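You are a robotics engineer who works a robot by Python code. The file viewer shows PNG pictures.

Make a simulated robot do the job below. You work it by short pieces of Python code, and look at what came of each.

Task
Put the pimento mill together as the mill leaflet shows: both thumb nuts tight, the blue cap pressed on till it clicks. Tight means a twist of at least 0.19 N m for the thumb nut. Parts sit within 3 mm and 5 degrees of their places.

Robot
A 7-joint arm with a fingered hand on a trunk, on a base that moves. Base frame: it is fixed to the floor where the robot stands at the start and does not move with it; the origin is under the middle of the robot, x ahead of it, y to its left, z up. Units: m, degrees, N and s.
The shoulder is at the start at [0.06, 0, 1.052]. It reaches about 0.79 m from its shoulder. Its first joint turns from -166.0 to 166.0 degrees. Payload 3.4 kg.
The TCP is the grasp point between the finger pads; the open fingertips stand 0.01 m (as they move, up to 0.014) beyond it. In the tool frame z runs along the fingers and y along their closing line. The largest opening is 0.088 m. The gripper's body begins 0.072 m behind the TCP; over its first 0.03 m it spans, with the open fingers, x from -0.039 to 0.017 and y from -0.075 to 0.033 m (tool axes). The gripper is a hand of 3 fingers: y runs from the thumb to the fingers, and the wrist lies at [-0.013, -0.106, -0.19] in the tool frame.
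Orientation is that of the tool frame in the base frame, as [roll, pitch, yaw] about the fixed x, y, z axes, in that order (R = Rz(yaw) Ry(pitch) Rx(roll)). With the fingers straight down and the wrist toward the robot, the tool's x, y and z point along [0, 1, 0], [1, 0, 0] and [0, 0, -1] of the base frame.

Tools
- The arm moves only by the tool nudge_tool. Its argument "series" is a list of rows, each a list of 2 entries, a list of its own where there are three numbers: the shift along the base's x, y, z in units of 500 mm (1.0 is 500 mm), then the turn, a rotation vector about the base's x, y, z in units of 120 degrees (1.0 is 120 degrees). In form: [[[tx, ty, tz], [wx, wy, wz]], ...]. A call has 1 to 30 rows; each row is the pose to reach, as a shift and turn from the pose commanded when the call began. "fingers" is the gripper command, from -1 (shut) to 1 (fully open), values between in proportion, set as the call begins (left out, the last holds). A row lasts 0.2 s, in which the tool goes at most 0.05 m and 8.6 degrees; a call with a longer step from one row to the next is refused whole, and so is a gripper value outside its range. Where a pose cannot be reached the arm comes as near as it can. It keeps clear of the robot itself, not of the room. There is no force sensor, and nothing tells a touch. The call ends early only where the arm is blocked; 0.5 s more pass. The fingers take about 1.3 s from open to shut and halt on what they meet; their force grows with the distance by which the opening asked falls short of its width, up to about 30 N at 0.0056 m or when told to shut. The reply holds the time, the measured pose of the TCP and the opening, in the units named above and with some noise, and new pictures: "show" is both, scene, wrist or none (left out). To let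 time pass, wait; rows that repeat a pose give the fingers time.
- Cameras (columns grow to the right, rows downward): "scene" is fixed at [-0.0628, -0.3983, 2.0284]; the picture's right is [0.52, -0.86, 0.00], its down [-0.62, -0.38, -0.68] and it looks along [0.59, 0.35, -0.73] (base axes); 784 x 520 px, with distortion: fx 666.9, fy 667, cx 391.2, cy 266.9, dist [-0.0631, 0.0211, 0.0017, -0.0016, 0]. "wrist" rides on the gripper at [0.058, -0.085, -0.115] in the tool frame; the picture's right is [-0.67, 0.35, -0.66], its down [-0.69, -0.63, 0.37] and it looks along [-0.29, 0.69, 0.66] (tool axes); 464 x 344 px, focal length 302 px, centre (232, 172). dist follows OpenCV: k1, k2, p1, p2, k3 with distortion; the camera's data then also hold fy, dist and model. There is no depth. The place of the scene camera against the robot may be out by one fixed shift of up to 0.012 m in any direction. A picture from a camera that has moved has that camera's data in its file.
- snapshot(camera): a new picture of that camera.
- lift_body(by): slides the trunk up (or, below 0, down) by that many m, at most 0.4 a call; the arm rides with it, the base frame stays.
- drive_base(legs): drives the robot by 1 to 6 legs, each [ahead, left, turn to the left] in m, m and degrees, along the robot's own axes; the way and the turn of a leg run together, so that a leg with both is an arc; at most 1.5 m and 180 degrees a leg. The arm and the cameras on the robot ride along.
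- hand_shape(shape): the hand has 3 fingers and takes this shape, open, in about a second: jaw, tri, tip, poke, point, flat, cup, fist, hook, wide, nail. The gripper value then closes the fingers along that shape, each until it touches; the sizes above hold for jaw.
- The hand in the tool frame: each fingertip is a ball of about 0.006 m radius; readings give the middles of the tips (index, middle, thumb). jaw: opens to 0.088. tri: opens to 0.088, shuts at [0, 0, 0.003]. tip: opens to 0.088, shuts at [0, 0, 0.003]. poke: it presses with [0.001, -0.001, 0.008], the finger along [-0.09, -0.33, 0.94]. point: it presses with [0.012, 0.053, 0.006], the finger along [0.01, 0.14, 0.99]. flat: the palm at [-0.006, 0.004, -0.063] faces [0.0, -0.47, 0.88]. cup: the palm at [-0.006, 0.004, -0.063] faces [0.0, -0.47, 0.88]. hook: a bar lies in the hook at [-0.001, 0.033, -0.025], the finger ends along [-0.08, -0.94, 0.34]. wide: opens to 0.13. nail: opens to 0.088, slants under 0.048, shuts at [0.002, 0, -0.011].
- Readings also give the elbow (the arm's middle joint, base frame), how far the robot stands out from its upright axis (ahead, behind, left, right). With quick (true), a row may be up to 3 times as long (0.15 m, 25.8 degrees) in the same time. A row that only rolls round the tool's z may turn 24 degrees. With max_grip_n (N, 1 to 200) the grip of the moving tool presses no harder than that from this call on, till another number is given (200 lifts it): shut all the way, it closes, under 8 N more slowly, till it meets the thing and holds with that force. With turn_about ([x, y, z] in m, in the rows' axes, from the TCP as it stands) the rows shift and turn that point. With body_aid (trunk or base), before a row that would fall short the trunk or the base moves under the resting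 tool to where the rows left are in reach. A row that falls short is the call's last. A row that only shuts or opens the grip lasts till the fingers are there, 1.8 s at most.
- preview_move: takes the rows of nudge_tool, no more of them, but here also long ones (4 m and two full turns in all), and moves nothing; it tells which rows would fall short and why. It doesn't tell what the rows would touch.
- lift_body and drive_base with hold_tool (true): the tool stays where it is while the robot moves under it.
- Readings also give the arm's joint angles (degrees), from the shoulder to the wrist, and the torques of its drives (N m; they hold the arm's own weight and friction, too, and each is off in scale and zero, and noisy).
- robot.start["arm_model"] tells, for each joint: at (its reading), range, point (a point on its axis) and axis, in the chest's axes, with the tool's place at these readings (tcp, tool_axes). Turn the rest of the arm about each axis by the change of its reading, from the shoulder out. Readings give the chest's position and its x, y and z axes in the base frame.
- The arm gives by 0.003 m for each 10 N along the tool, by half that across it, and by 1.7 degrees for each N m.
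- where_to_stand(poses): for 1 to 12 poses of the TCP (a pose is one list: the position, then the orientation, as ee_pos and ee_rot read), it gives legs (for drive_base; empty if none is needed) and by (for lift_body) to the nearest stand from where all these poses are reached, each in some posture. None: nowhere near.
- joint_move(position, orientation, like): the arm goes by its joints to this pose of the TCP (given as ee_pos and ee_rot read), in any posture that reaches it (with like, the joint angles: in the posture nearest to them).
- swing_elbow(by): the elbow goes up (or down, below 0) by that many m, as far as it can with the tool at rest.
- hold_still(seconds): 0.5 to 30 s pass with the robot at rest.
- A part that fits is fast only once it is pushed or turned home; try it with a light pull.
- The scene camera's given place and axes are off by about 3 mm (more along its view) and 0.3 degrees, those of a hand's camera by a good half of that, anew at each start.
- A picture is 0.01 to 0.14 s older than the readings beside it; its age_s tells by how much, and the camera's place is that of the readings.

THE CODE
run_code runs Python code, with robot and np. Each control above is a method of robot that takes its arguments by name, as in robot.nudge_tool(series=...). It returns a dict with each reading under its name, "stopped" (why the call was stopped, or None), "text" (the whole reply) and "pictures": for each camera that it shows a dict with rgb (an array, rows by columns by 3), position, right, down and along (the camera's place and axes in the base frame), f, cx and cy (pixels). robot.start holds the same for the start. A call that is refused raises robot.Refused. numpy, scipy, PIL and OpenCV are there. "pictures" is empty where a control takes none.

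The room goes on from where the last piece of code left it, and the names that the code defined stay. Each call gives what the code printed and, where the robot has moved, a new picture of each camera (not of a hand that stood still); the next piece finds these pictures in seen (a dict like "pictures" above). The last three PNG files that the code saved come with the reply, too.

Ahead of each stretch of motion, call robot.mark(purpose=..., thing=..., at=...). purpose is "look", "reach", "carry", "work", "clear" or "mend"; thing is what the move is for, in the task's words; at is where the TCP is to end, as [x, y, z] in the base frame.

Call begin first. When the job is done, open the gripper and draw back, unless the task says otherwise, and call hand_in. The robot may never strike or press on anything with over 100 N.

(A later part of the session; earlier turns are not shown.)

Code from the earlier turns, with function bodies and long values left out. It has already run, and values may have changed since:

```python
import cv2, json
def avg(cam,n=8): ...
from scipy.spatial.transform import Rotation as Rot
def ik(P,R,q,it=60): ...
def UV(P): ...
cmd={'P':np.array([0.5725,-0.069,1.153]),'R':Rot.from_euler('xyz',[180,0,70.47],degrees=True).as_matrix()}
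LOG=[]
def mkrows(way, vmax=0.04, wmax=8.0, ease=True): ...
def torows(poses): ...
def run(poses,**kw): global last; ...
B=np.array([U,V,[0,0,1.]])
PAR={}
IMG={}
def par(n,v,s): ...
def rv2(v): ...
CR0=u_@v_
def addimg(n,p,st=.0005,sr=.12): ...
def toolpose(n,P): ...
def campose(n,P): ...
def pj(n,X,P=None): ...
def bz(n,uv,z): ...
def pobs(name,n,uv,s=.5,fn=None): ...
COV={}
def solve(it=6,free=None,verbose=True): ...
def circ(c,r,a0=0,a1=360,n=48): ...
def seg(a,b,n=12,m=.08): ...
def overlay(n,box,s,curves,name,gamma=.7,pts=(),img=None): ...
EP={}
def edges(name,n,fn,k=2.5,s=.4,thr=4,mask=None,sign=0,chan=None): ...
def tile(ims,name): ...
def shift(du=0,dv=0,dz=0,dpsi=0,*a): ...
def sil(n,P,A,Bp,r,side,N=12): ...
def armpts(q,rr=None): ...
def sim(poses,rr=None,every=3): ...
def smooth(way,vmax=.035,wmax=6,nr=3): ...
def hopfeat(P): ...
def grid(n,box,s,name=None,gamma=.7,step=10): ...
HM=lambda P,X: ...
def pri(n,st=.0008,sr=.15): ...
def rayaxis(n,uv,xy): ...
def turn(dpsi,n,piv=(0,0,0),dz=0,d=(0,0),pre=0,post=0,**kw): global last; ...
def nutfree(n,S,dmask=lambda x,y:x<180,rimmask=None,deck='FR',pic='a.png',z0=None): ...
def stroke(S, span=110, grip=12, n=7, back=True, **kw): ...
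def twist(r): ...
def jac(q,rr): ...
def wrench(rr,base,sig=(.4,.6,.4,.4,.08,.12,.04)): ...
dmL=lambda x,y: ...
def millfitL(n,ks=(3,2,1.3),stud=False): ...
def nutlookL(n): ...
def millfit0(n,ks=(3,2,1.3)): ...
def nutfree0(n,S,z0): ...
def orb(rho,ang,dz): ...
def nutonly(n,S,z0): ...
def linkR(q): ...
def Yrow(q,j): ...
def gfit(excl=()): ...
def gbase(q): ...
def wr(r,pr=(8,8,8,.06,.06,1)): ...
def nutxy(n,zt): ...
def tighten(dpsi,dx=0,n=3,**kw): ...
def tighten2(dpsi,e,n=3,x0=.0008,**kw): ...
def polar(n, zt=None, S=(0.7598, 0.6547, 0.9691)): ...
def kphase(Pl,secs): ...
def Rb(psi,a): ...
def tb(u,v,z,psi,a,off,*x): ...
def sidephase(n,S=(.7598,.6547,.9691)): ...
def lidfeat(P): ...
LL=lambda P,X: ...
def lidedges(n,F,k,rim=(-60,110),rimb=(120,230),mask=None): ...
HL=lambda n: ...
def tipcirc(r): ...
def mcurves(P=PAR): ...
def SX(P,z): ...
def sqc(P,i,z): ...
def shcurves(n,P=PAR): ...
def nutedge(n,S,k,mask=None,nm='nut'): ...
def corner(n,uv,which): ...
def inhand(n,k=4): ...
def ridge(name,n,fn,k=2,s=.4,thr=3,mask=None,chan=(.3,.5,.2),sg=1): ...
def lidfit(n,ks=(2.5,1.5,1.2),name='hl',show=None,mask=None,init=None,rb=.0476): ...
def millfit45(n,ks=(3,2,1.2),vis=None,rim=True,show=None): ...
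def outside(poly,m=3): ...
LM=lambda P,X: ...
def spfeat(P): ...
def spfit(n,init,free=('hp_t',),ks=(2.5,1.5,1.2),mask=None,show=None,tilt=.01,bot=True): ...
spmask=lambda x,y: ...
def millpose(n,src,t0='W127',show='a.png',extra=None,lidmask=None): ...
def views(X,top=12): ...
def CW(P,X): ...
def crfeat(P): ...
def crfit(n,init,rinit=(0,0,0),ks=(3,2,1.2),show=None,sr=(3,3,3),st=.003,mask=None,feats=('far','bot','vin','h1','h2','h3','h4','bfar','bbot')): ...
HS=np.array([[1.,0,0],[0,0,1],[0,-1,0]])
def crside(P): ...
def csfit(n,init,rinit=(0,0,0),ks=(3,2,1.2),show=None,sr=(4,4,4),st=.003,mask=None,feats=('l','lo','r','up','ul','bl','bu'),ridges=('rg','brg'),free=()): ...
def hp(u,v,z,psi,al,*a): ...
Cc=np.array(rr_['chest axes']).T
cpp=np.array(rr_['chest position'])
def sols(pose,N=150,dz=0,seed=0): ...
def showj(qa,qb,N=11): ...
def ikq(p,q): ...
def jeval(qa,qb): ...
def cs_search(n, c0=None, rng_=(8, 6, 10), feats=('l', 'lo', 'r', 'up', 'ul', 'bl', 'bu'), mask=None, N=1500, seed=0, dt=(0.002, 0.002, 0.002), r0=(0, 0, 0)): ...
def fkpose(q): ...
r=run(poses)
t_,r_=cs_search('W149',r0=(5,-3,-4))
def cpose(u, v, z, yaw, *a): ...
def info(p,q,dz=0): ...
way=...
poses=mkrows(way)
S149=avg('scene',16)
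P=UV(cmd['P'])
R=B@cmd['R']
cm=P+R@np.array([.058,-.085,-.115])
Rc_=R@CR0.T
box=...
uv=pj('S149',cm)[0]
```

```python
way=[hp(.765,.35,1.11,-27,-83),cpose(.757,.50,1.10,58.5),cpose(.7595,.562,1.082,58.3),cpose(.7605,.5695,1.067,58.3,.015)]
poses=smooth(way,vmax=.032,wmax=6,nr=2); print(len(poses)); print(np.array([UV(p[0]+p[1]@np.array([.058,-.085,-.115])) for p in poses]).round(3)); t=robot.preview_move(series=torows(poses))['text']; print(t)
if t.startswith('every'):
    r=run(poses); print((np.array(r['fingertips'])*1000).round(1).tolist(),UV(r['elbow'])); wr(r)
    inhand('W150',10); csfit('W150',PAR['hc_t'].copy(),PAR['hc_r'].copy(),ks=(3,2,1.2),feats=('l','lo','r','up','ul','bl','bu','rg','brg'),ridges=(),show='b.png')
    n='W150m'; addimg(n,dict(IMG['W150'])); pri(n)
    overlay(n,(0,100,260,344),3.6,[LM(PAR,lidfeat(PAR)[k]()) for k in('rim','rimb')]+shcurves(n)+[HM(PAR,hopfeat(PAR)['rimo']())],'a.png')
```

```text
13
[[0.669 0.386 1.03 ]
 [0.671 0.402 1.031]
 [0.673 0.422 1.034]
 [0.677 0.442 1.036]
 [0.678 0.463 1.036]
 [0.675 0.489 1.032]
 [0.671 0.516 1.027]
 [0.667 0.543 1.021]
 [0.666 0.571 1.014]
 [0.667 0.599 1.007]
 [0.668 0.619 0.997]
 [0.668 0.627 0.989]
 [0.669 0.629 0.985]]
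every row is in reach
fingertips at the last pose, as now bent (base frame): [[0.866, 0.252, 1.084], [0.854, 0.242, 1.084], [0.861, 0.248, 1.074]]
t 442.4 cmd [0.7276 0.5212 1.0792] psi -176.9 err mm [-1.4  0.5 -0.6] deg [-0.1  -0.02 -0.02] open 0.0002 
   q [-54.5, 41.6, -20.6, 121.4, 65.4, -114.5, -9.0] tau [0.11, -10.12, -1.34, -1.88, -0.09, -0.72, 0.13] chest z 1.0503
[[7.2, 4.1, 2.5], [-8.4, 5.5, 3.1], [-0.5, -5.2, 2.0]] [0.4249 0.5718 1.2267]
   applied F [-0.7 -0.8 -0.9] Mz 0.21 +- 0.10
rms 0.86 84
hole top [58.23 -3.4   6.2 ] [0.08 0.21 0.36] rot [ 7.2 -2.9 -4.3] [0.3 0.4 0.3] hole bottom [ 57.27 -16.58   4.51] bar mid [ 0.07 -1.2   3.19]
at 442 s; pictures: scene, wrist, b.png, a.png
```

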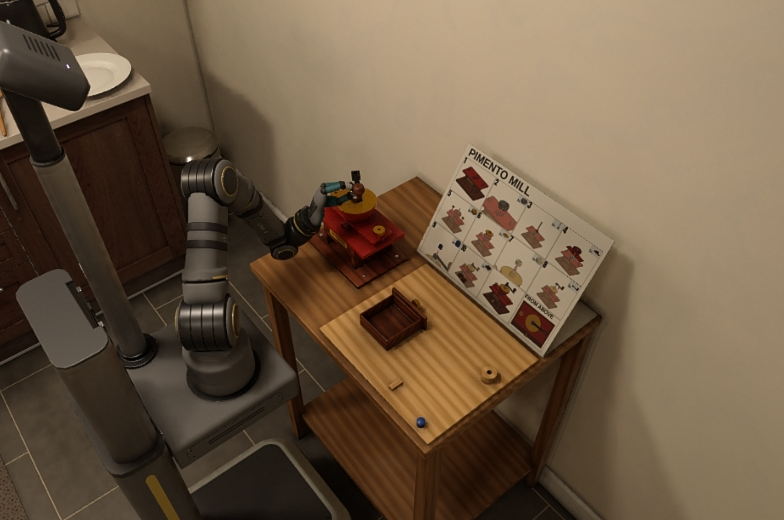

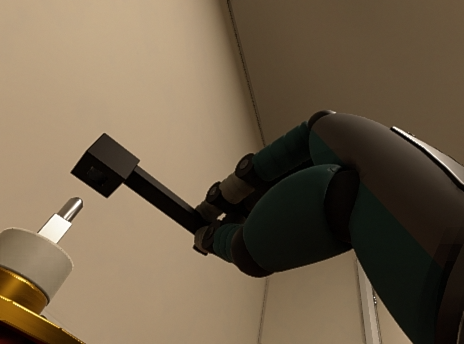

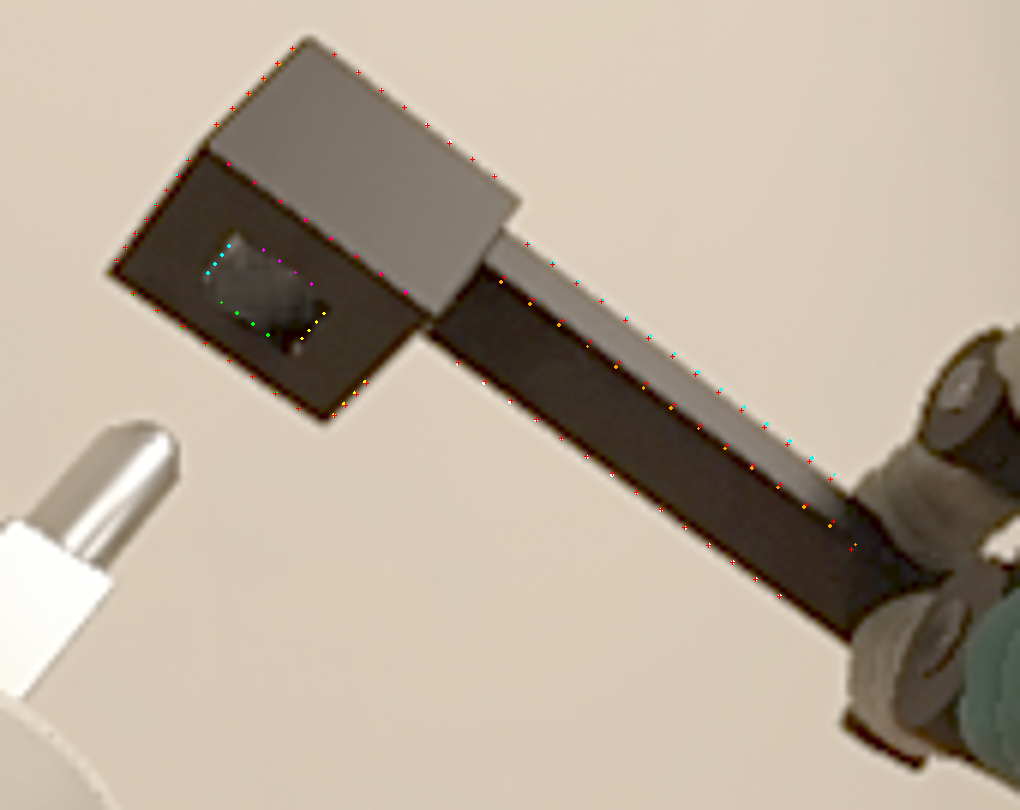

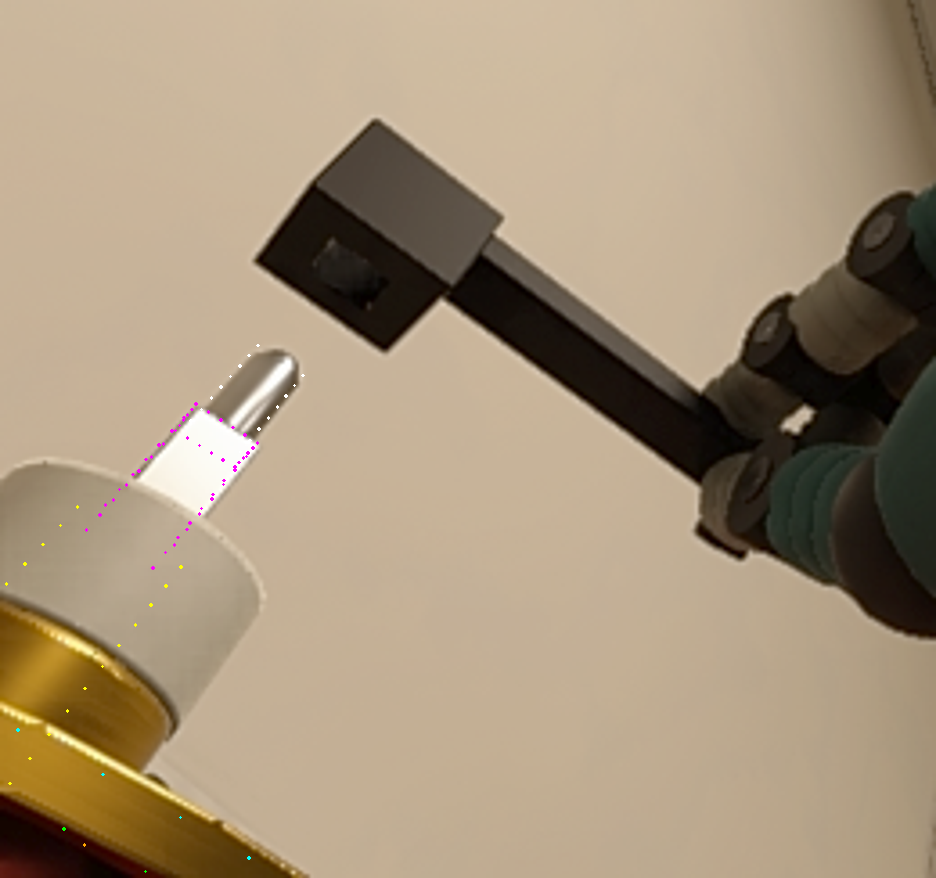

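```python
r=robot.swing_elbow(by=-.07); last=r; LOG.append(dict(P=cmd['P'].copy(),R=cmd['R'].copy(),r={k:v for k,v in r.items() if k!='pictures'}))
print(r['text'][:300]); print(r['joint angles'],UV(r['elbow']),'err',(UV(np.array(r['ee_pos'])-cmd['P'])*1000).round(1))
inhand('W151',16); S151=avg('scene',30); addimg('S151',S151)
CF=('l','lo','r','up','ul','bl','bu','rg','brg')
csfit('W151',PAR['hc_t'].copy(),PAR['hc_r'].copy(),ks=(2,1.2),feats=CF,ridges=())
grid('W151',(0,185,120,344),6,'a.png',gamma=.8); grid('S151',(325,160,390,230),14,'b.png',gamma=.7,step=5)
```

```text
time_s: 443.8
ee_pos: [0.8585, 0.2492, 1.0789]
ee_rot: [82.8, -4.5, 41.6]
opening: 0.0002
shape: tri
fingertips: [[0.0072, 0.0041, 0.0025], [-0.0084, 0.0055, 0.0031], [-0.0005, -0.0052, 0.002]]
joint angles: [-86.4, 61.6, -54.1, 121.4, 87.6, -88.1, -2.3]
joint torques: [-0.06, -8.4, -4.42, -1.15, 0.
[-86.4, 61.6, -54.1, 121.4, 87.6, -88.1, -2.3] [0.3461 0.6554 1.1574] err [-1.6  0.3 -0.3]
rms 0.87 84
hole top [58.14 -3.41  6.34] [0.08 0.21 0.37] rot [ 7.2 -3.  -4.2] [0.3 0.4 0.3] hole bottom [ 57.22 -16.6    4.65] bar mid [ 0.07 -1.38  3.23]
at 444 s; pictures: scene, wrist, a.png, b.png
```

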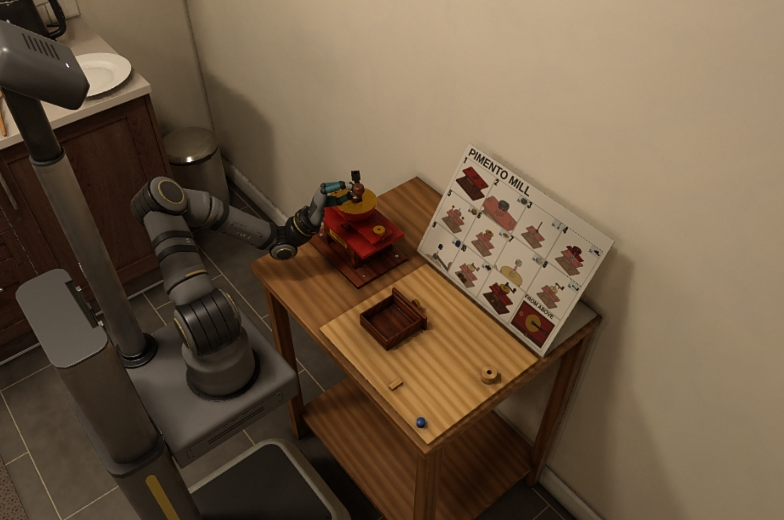

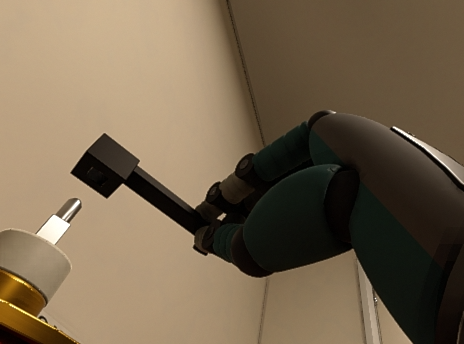

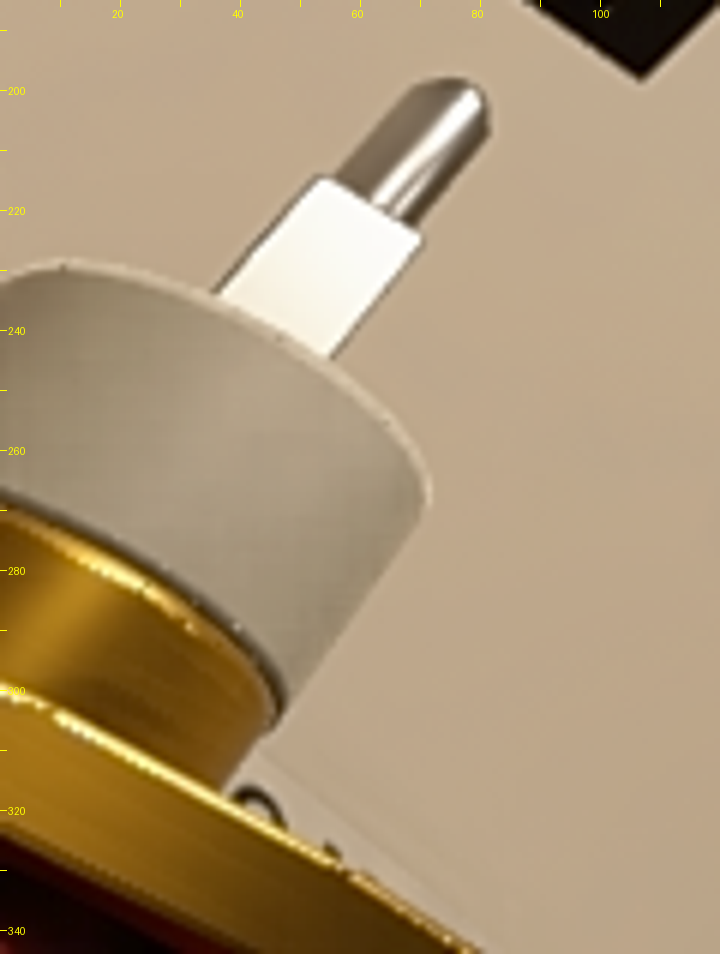

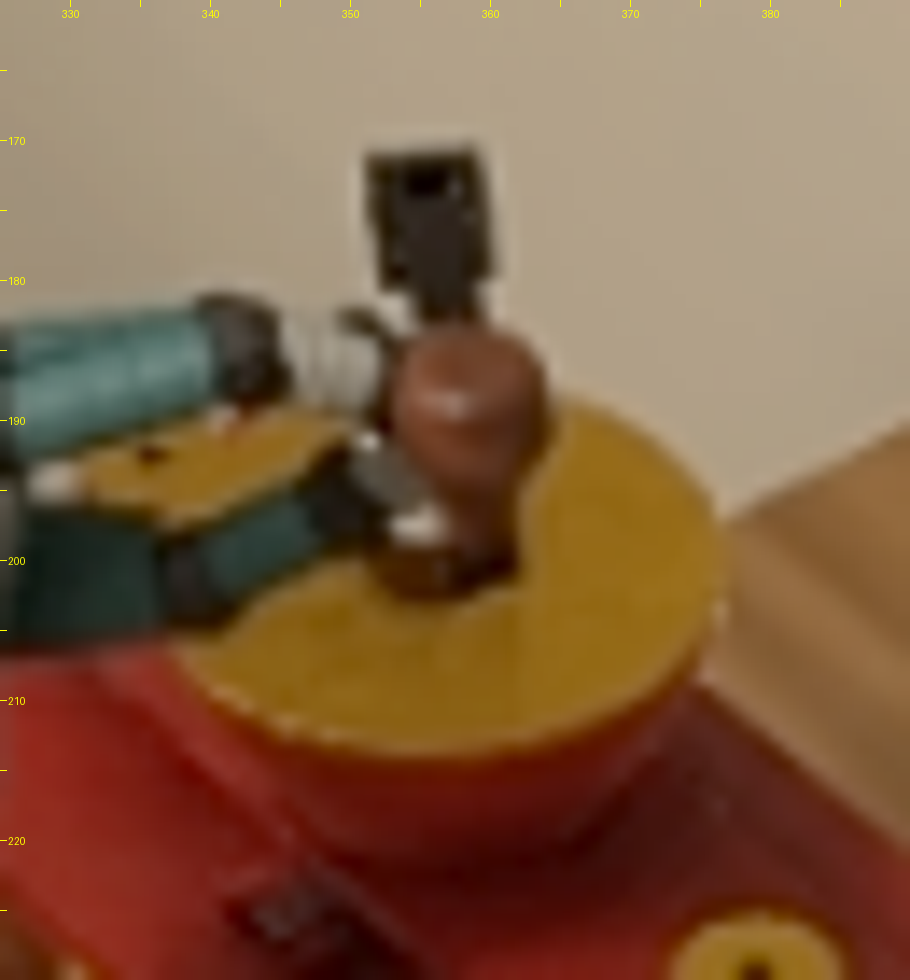

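```python
par('spc',[.7595,.5698,1.0280],(.0004,.0004,.0007))
def shaftfit(n,src,t0=None,ks=(3,2,1.2),pin=True,sqtop=True,show='a.png',zsq=(1.034,1.041),st=.0015,mask=None):
    addimg(n,dict(IMG[src])); pri(n,st,.2)
    if t0 is not None: par('t_'+n,PAR['t_'+t0],st); par('r_'+n,PAR['r_'+t0],np.radians(.2))
    cam=campose(n,PAR)[0]; az=np.degrees(np.arctan2(cam[1]-.5698,cam[0]-.7595)); ci=np.argsort([np.linalg.norm(sqc(PAR,i,1.04)-cam) for i in range(4)])[:2]
    for k in ks:
        for s in(1,-1):
            if pin: edges('pin%d'%s,n,lambda P,s=s:sil(n,P,SX(P,1.0445),SX(P,1.0505),P['pin'][0],s,6),k=k,mask=mask)
            edges('sps%d'%s,n,lambda P,s=s:sil(n,P,P['spc']-[0,0,.0095],P['spc']-[0,0,.0015],.012,s,8),k=k,mask=mask,thr=3)
        for i in ci: edges('sqv%d'%i,n,lambda P,i=i:seg(sqc(P,i,zsq[0]),sqc(P,i,zsq[1]),6,0),k=min(k,1.5),mask=mask,s=.6)
        if sqtop: edges('sqt',n,lambda P:seg(sqc(P,ci[0],P['sq'][3]),sqc(P,ci[1],P['sq'][3]),6,.1),k=k,mask=mask)
        edges('sptop',n,lambda P:circ(P['spc']-[0,0,.0002],.0119,az-75,az+75,24),k=k,mask=mask,thr=3)
        solve(2,free=['t_'+n,'r_'+n],verbose=k==ks[-1])
    print(n,'t',(PAR['t_'+n]*1000).round(2),(COV['t_'+n]*1000).round(2),'r',np.degrees(PAR['r_'+n]).round(2))
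    if show:
        c=pj(n,SX(PAR,1.04))[0].astype(int); overlay(n,(max(0,c[0]-70),c[1]-65,max(0,c[0]-70)+140,c[1]+85),6,shcurves(n)+[circ(PAR['spc'],.012),circ(PAR['spc']-[0,0,.011],.012),LM(PAR,lidfeat(PAR)['rim']())],show,gamma=.8,pts=np.vstack([v for k,v in EP.items() if k[1]==n]))
# spacer's place from the open-hand picture
n='W133m'; millpose(n,'W133','W130m',show=None,extra=lambda x,y:y<250 or x<165)
for k in(2,1.2):
    edges('sptop',n,lambda P:circ(P['spc'],.012,0,360,40),k=k,mask=lambda x,y:(x<175 or y<232) and x<184); edges('spb',n,lambda P:circ(P['spc']-[0,0,.011],.012,110,250,14),k=k)
    for s in(1,-1): edges('pin%d'%s,n,lambda P,s=s:sil(n,P,SX(P,1.0445),SX(P,1.0505),P['pin'][0],s,6),k=k)
    solve(3,free=['spc','t_'+n,'r_'+n])
print(PAR['spc'].round(4)); overlay(n,(120,190,220,290),8,shcurves(n)+[circ(PAR['spc'],.012)],'c.png',gamma=.8)
shaftfit('W151m','W151')
def holeworld(n):
    t,R=toolpose(n,PAR); Ro=R@rv2(PAR['hc_r'])@HS; top=t+R@PAR['hc_t']; b=top+Ro@[0,0,-PAR['cd'][1]]; e=b[:2]-SX(PAR,1.042)[:2]; y=np.arctan2(Ro[1,0],Ro[0,0]); ax=np.array([np.cos(y),np.sin(y)])
    print('hole bottom',b.round(5),'offset along',round(e@ax*1000,2),'across',round(e@[ax[1],-ax[0]]*1000,2),'yaw',np.degrees(y).round(1),'tilt z',np.degrees(Ro[:2,2]@ax).round(1),np.degrees(Ro[:2,2]@[ax[1],-ax[0]]).round(1)); return top,Ro
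top,Ro=holeworld('W151m')
hubc=[top+crside(PAR)[f]@Ro.T for f in('up','rg','lo','ul')]+[top+np.array([[.009,-.009,0],[-.009,-.009,0],[0,0,0]])@Ro.T]
tile([overlay('S151',(340,165,375,205),16,hubc+[seg(SX(PAR,1.03),SX(PAR,1.07),12,0)],None),overlay('S149',(340,165,375,205),16,shcurves('S149')+[circ(PAR['spc'],.012)],None)],'b.png')
```

```text
rms 0.89 159
W133m t [-1.75 -0.14 -2.3 ] [0.15 0.14 0.23] r [ 0.13 -0.57  0.28]
rms 0.55 152
W133m t [-1.71 -0.23 -2.08] [0.15 0.13 0.23] r [ 0.11 -0.41  0.33]
rms 0.55 201
rms 0.54 203
[0.7589 0.5695 1.0278]
rms 0.59 62
W151m t [-1.51  0.62 -1.4 ] [0.41 0.24 0.29] r [ 0.13 -0.28 -0.04]
hole bottom [0.7602 0.5696 1.0667] offset along 0.23 across 0.71 yaw 57.8 tilt z -0.8 0.0
at 444 s; pictures: c.png, a.png, b.png
```

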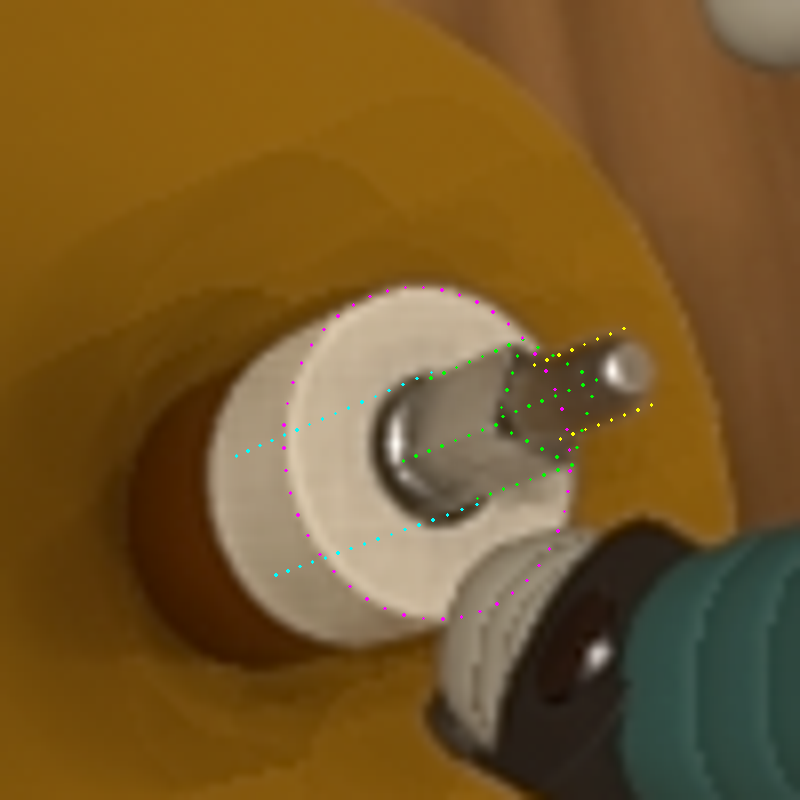

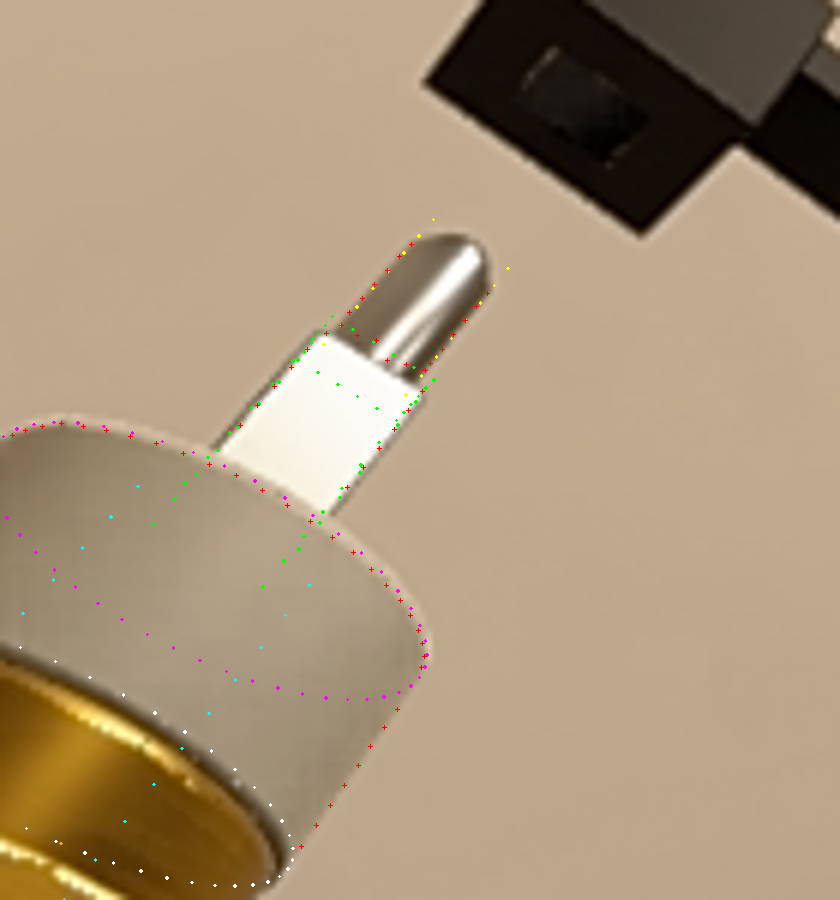

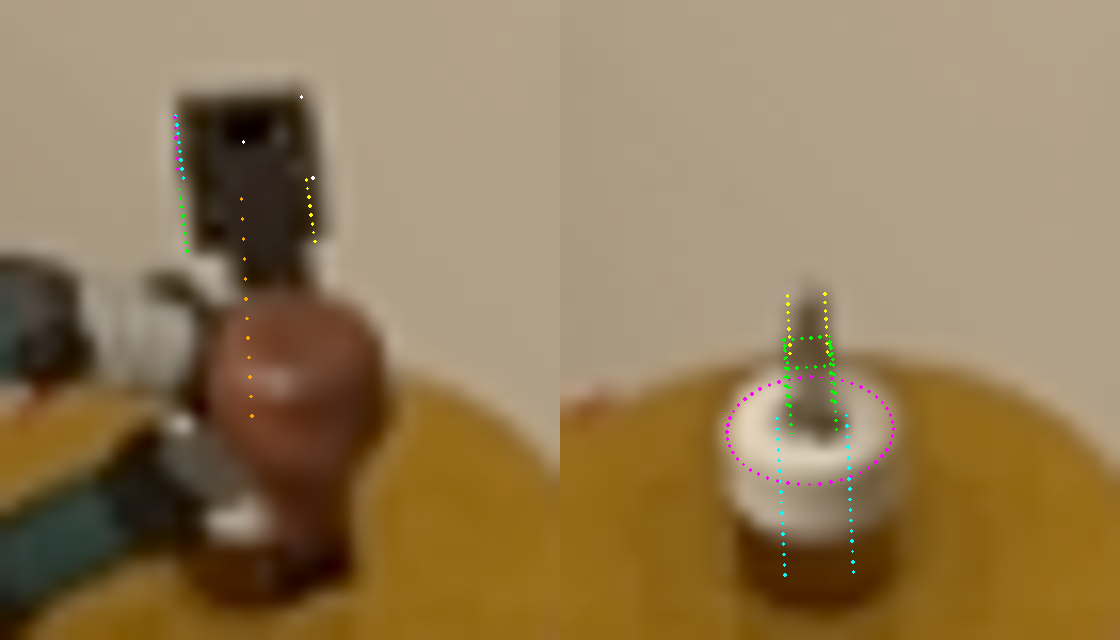

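```python
def rowcent(n,y0,y1,x0,x1,hub=False):
    g=((IMG[n]['f32']/255)**2.2).sum(2); out=[]
    for y in range(y0,y1):
        row=g[y,x0:x1]; bg=np.linspace(row[:2].mean(),row[-2:].mean(),len(row)); d=bg-row
        if hub: d=np.minimum(d/np.median(d[d>d.max()*.7]),1)
        out.append(((d*(np.arange(x0,x1)+.5)).sum()/d.sum(),y+.5,d.sum()))
    return np.array(out)
a=rowcent('S149',183,187,349,363); ax=pj('S149',seg(SX(PAR,1.03),SX(PAR,1.08),30,0)); o=np.argsort(ax[:,1]); print('pin - model px',(a[:,0]-np.interp(a[:,1],ax[o,1],ax[o,0])).round(2),a[:,2].round(2))
a=rowcent('S141',183,187,349,363); print('pin - model px',(a[:,0]-np.interp(a[:,1],ax[o,1],ax[o,0])).round(2))
def hubscene(n,top,Ro):
    C8=top+np.array([[sx*.009,sy*.009,-sz*.0133] for sx in(1,-1) for sy in(1,-1) for sz in(0,1)])@Ro.T; uv=pj(n,C8); h=cv2.convexHull(uv.astype(np.float32)).reshape(-1,2)
    y0=int(uv[:,1].min())+1; a=rowcent(n,y0,y0+7,347,366,True); res=[]
    for x,y,w in a:
        xs=[p[0]+(q[0]-p[0])*(y-p[1])/(q[1]-p[1]) for p,q in zip(h,np.roll(h,1,0)) if (p[1]-y)*(q[1]-y)<0]; res.append(x-np.mean(xs))
    print('hub - model px',np.round(res,2),'width',a[:,2].round(1),'mm/px',(1/np.diff(pj(n,[top,top+.001*Ro[:,1]])[:,0])).round(2)); return np.array(res)
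hubscene('S151',top,Ro)
```

```text
pin - model px [0.57 0.18 0.03 0.15] [0.69 1.35 1.29 1.99]
pin - model px [ 0.56  0.22 -0.01  0.14]
hub - model px [0.44 0.49 0.51 0.49 0.5  0.58 0.56] width [8.3 8.4 8.7 8.9 8.8 8.6 8.6] mm/px [-2.26]
at 444 s; pictures: none, as the robot has not moved
```

```python
r=run([shift(du=-.00115,dv=.00042,dz=-z) for z in(.003,.008,.012,.016,.0195,.0215)]); print((np.array(r['fingertips'])*1000).round(1).tolist()); wr(r)
inhand('W152',12); S152=avg('scene',24); addimg('S152',S152)
csfit('W152',PAR['hc_t'].copy(),PAR['hc_r'].copy(),ks=(2,1.2),feats=('l','r','up','ul','bl','bu','rg','brg'),ridges=(),show='b.png')
grid('W152',(50,125,150,225),9,'a.png',gamma=.6); grid('S152',(340,165,375,205),16,'c.png',gamma=.7,step=5)
```

```text
t 445.3 cmd [0.7265 0.5216 1.0577] psi -176.9 err mm [ 0.2  2.1 -0.7] deg [-0.1  -0.02  0.08] open 0.0002 
   q [-84.5, 64.6, -51.0, 119.6, 89.8, -89.4, -1.0] tau [0.25, -8.61, -4.79, -0.39, 0.0, -0.66, 0.11] chest z 1.0523
[[7.2, 4.1, 2.5], [-8.4, 5.5, 3.1], [-0.5, -5.2, 2.0]]
   applied F [ 0.3 -1.2 -0.9] Mz 0.22 +- 0.10
rms 0.9 76
hole top [58.15 -3.62  6.03] [0.09 0.29 0.43] rot [ 7.2 -2.8 -4.4] [0.3 0.5 0.4] hole bottom [ 57.18 -16.8    4.33] bar mid [ 0.06 -1.38  3.15]
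at 445 s; pictures: scene, wrist, b.png, a.png, c.png
```

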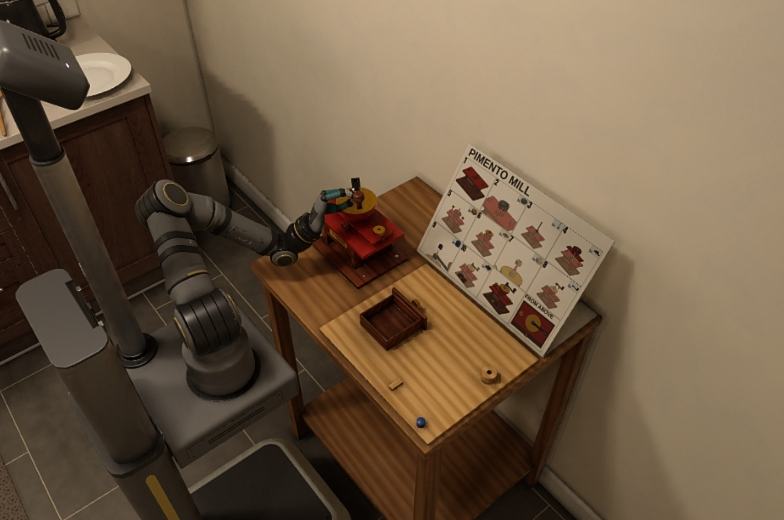

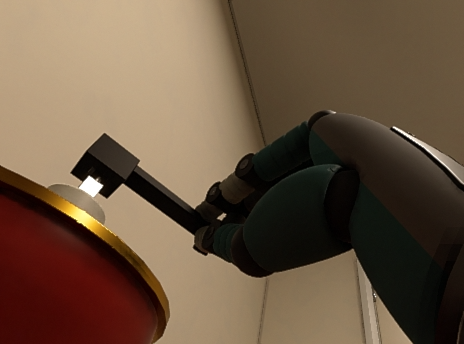

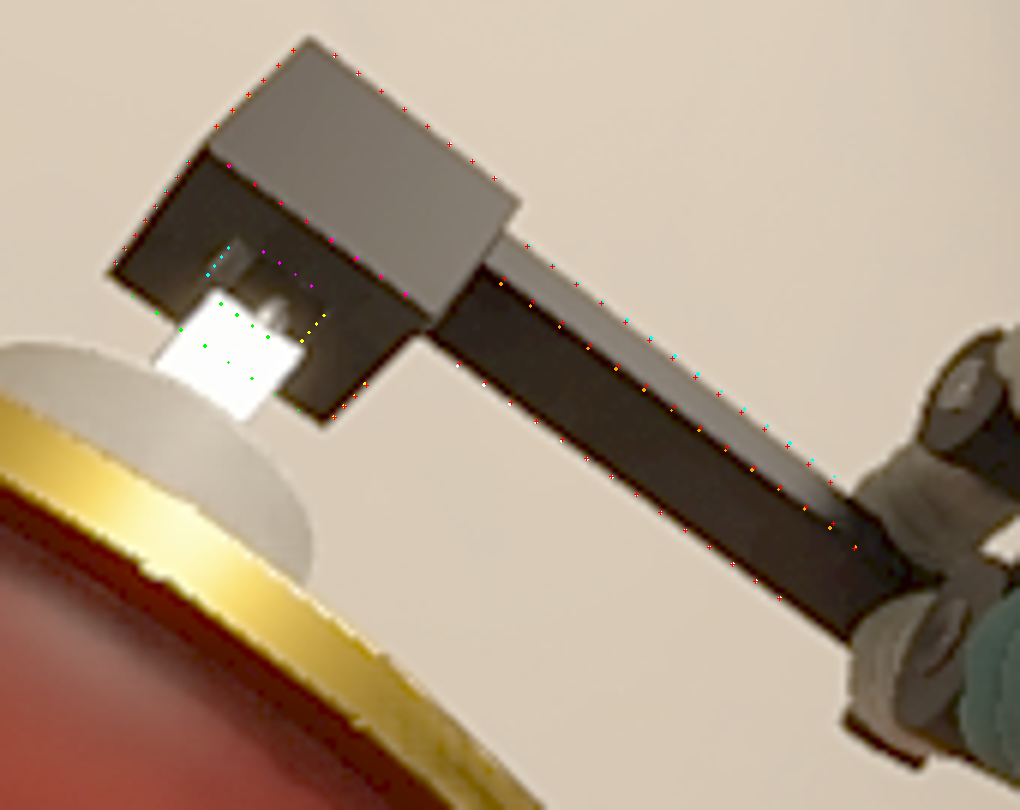

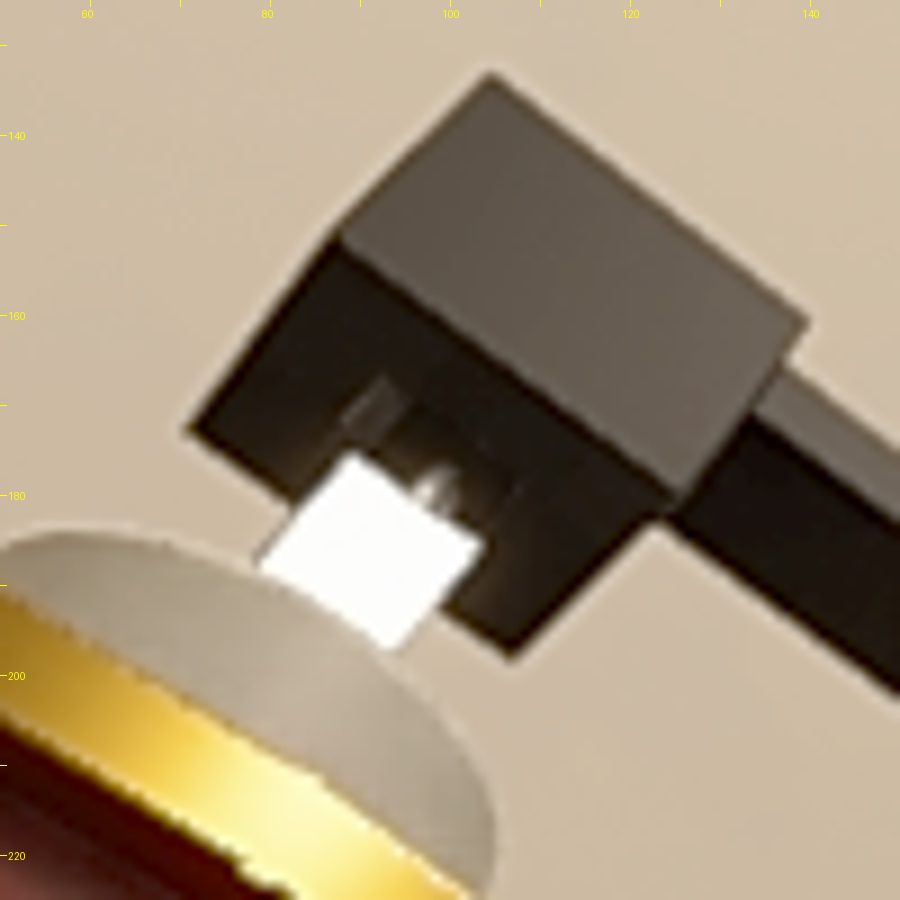

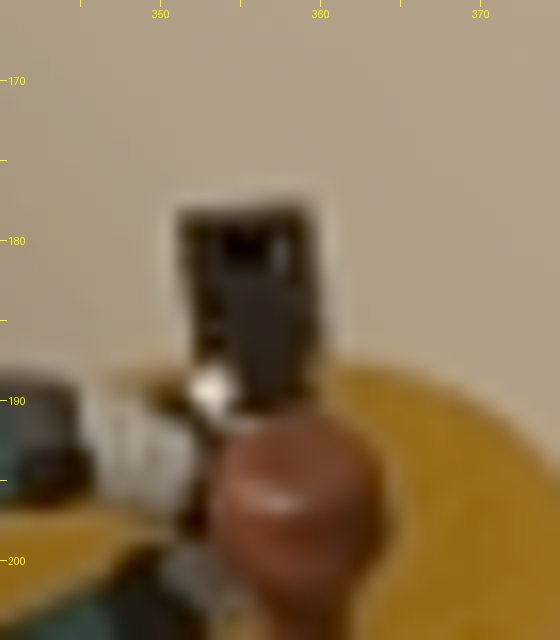

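```python
def inCrank(n,uv,y):
    t,R=toolpose(n,PAR); Ro=R@rv2(PAR['hc_r'])@HS; top=t+R@PAR['hc_t']; a=(bz(n,uv,1.0)-top)@Ro; b=(bz(n,uv,1.1)-top)@Ro; return ((a+(b-a)*(y-a[1])/(b[1]-a[1])+[0,0,PAR['cd'][1]])*1000).round(2)
for uv in[(89.3,175.0),(103.9,185.3),(79.3,188.2),(93.6,197.3)]: print(inCrank('W152',uv,.00335))
print('hub corners',[inCrank('W152',uv,y) for uv,y in[((87,150.8),.009),((125,181),.009),((70.3,172.8),-.009),((106.8,198.6),-.009)]])
n='W152m'; addimg(n,dict(IMG['W152'])); par('t_'+n,PAR['t_W151m'],.001); par('r_'+n,PAR['r_W151m'],np.radians(.15))
cam=campose(n,PAR)[0]; ci=np.argsort([np.linalg.norm(sqc(PAR,i,1.04)-cam) for i in range(4)])[:2]
for uv in[(89.3,175.0),(103.9,185.3)]:
    i=ci[np.argmin([np.linalg.norm(pj(n,sqc(PAR,i,PAR['sq'][3]))[0]-uv) for i in ci])]; pobs('sqc%d'%i,n,uv,.4,fn=lambda P,i=i:sqc(P,i,P['sq'][3]-.0002))
solve(3,free=['t_'+n,'r_'+n]); print(PAR['t_'+n]*1000)
top,Ro=holeworld(n); hubscene('S152',top,Ro)
overlay(n,(0,150,200,344),4.5,shcurves(n)+[circ(PAR['spc'],.012),LM(PAR,lidfeat(PAR)['rim']()),LM(PAR,lidfeat(PAR)['rimb']())],'a.png',gamma=.8)
```

```text
[ 2.56  3.35 -4.18]
[-4.22  3.35 -4.21]
[  2.09   3.35 -11.61]
[ -4.02   3.35 -11.4 ]
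hub corners [array([8.96, 9.  , 0.34]), array([-9.41,  9.  , -0.73]), array([ 9.25, -9.  ,  0.1 ]), array([-9.08, -9.  , -0.2 ])]
rms 0.65 4
[-0.9672  1.2418 -1.0883]
hole bottom [0.7593 0.5708 1.0453] offset along 0.76 across -0.65 yaw 58.0 tilt z -0.5 0.1
hub - model px [0.7  0.66 0.67 0.78 0.79 0.82 1.05] width [8.3 8.2 8.5 8.7 8.7 8.5 8.4] mm/px [-2.28]
at 445 s; pictures: a.png
```

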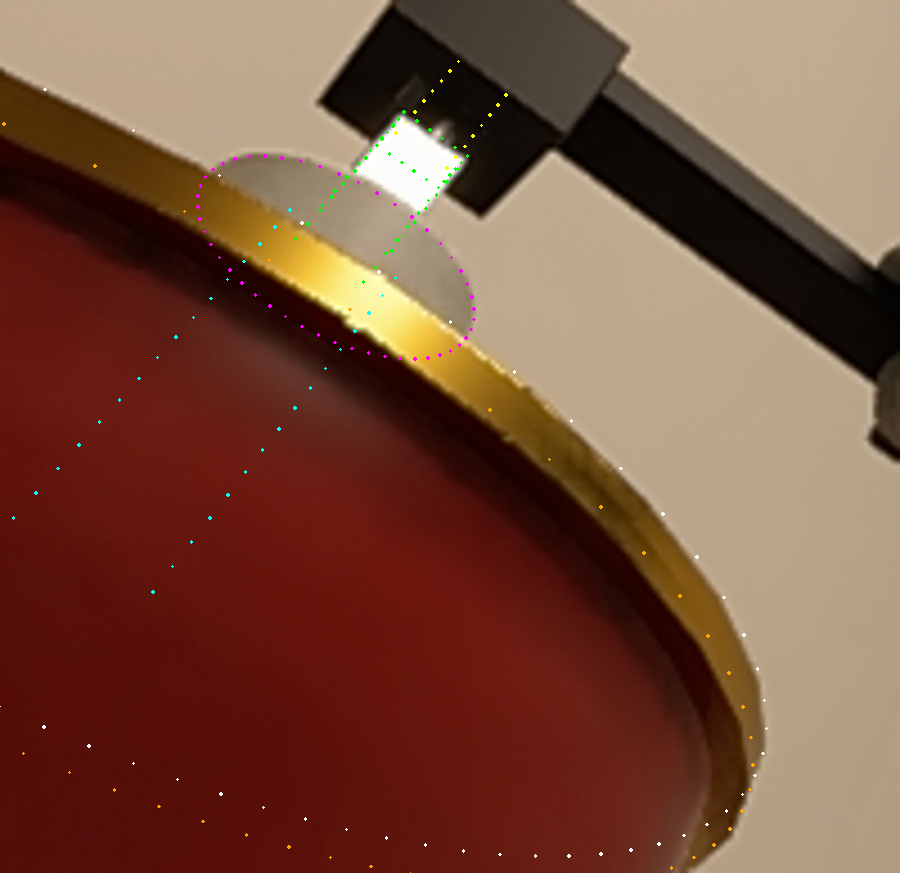

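```python
ax=np.array([np.cos(np.radians(58)),np.sin(np.radians(58))]); dd=np.array([ax[1],-ax[0]]); c=-.00088*ax-.00035*dd
r=run([shift(du=c[0],dv=c[1],dz=-z) for z in(.001,.0025,.004,.0055,.0065)]); print((np.array(r['fingertips'])*1000).round(1).tolist()); wr(r)
inhand('W153',12); S153=avg('scene',16); addimg('S153',S153)
csfit('W153',PAR['hc_t'].copy(),PAR['hc_r'].copy(),ks=(3,2,1.2),feats=('l','r','up','ul','bl','bu','rg','brg'),ridges=())
tile([grid('W153',(60,125,145,215),9,gamma=.6),grid('W152',(60,125,145,215),9,gamma=.6)],'a.png')
```

```text
t 446.7 cmd [0.7257 0.521  1.0512] psi -176.9 err mm [-1.1  0.3 -0.3] deg [-0.1  -0.02  0.08] open 0.0002 
   q [-84.1, 65.4, -50.1, 119.4, 90.6, -89.8, -0.3] tau [0.3, -8.27, -4.7, -0.55, 0.07, -0.72, 0.04] chest z 1.0523
[[7.2, 4.1, 2.5], [-8.4, 5.5, 3.1], [-0.5, -5.2, 2.0]]
   applied F [ 0.  -0.8 -1. ] Mz 0.09 +- 0.10
rms 0.96 76
hole top [58.24 -3.6   6.08] [0.09 0.3  0.44] rot [ 7.2 -2.7 -4.5] [0.3 0.5 0.4] hole bottom [ 57.25 -16.78   4.39] bar mid [ 0.06 -1.27  3.3 ]
at 447 s; pictures: scene, wrist, a.png
```

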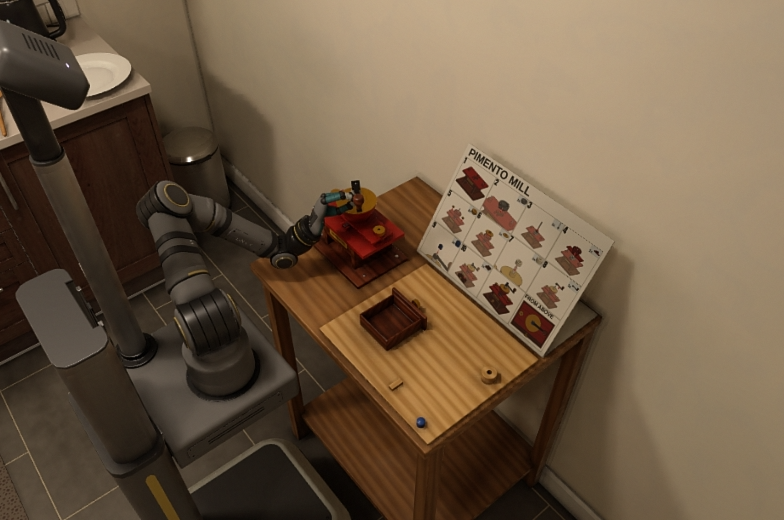

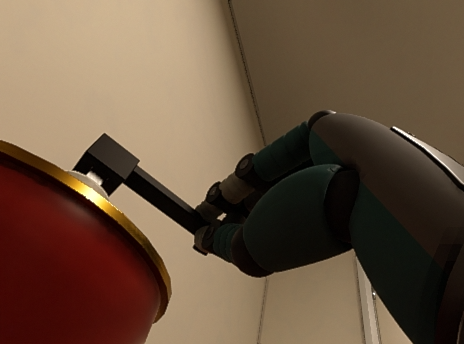

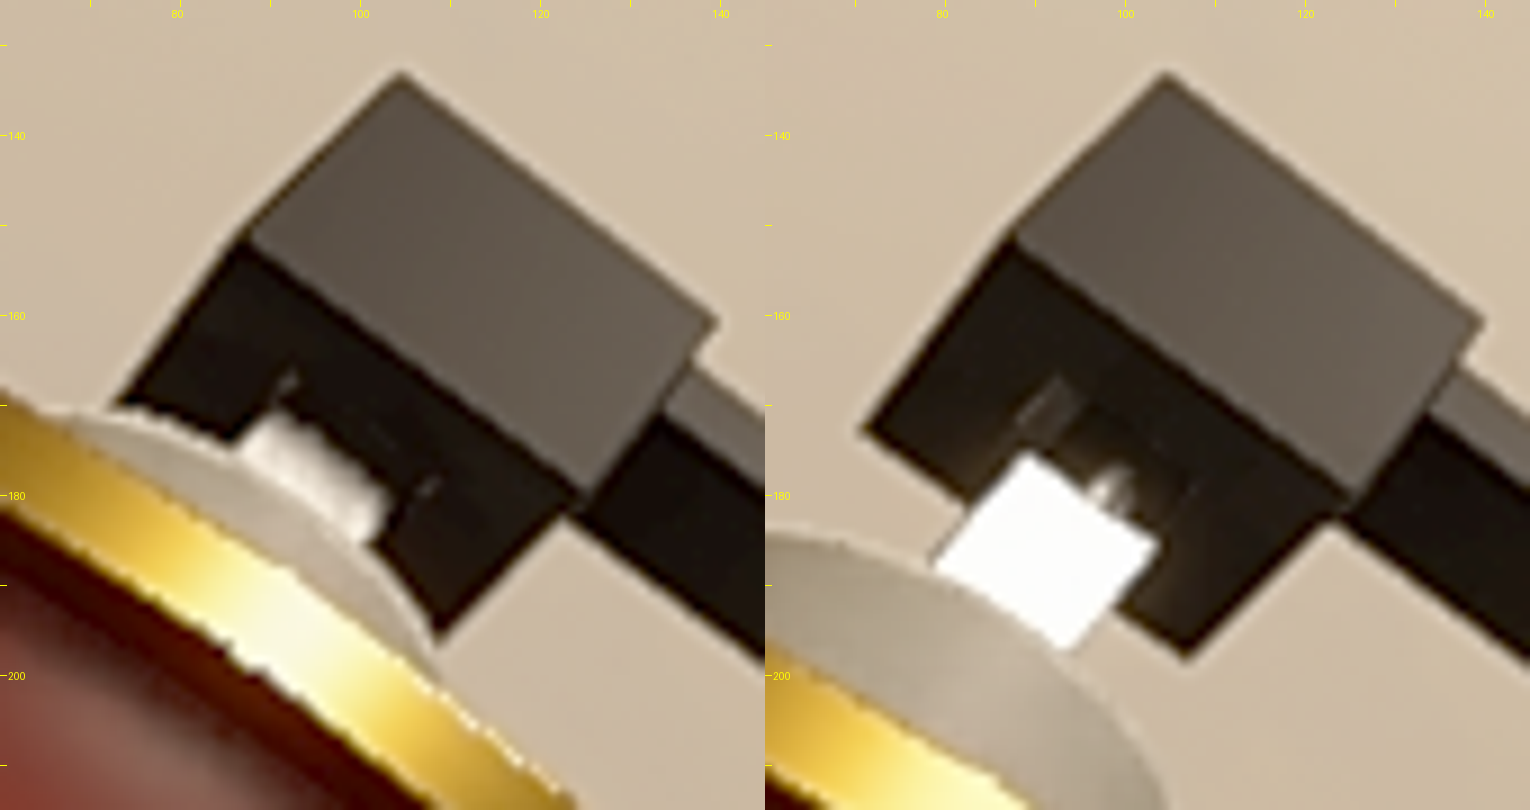

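```python
c=-.0002*ax
r=run([shift(du=c[0]*z/.009,dv=c[1]*z/.009,dz=-z) for z in(.0015,.004,.0065,.0085,.0093)]); print((np.array(r['fingertips'])*1000).round(1).tolist()); wr(r)
inhand('W154',12); S154=avg('scene',16); addimg('S154',S154)
csfit('W154',PAR['hc_t'].copy(),PAR['hc_r'].copy(),ks=(3,2,1.2),feats=('up','ul','bl','bu','rg','brg'),ridges=(),st=.0005,sr=(1,1,3))
tile([grid('W154',(60,115,160,215),8,gamma=.6),grid('S154',(325,165,390,230),12,gamma=.7)],'a.png')
```

```text
t 448.0 cmd [0.7256 0.5208 1.0419] psi -176.9 err mm [-0.5  1.3 -0.3] deg [-0.1  -0.02  0.08] open 0.0002 
   q [-83.2, 66.9, -48.8, 118.5, 91.5, -90.3, 0.3] tau [0.24, -8.61, -4.64, -0.43, 0.13, -0.64, 0.02] chest z 1.0523
[[7.2, 4.1, 2.5], [-8.4, 5.5, 3.1], [-0.5, -5.2, 2.0]]
   applied F [ 0.  -0.9 -1.4] Mz 0.06 +- 0.10
rms 1.16 62
hole top [58.32 -3.71  5.6 ] [0.16 0.25 0.36] rot [ 5.5 -2.5 -4.4] [0.4 0.7 0.5] hole bottom [ 57.33 -16.94   4.31] bar mid [ 0.05 -1.55  3.03]
at 448 s; pictures: scene, wrist, a.png
```

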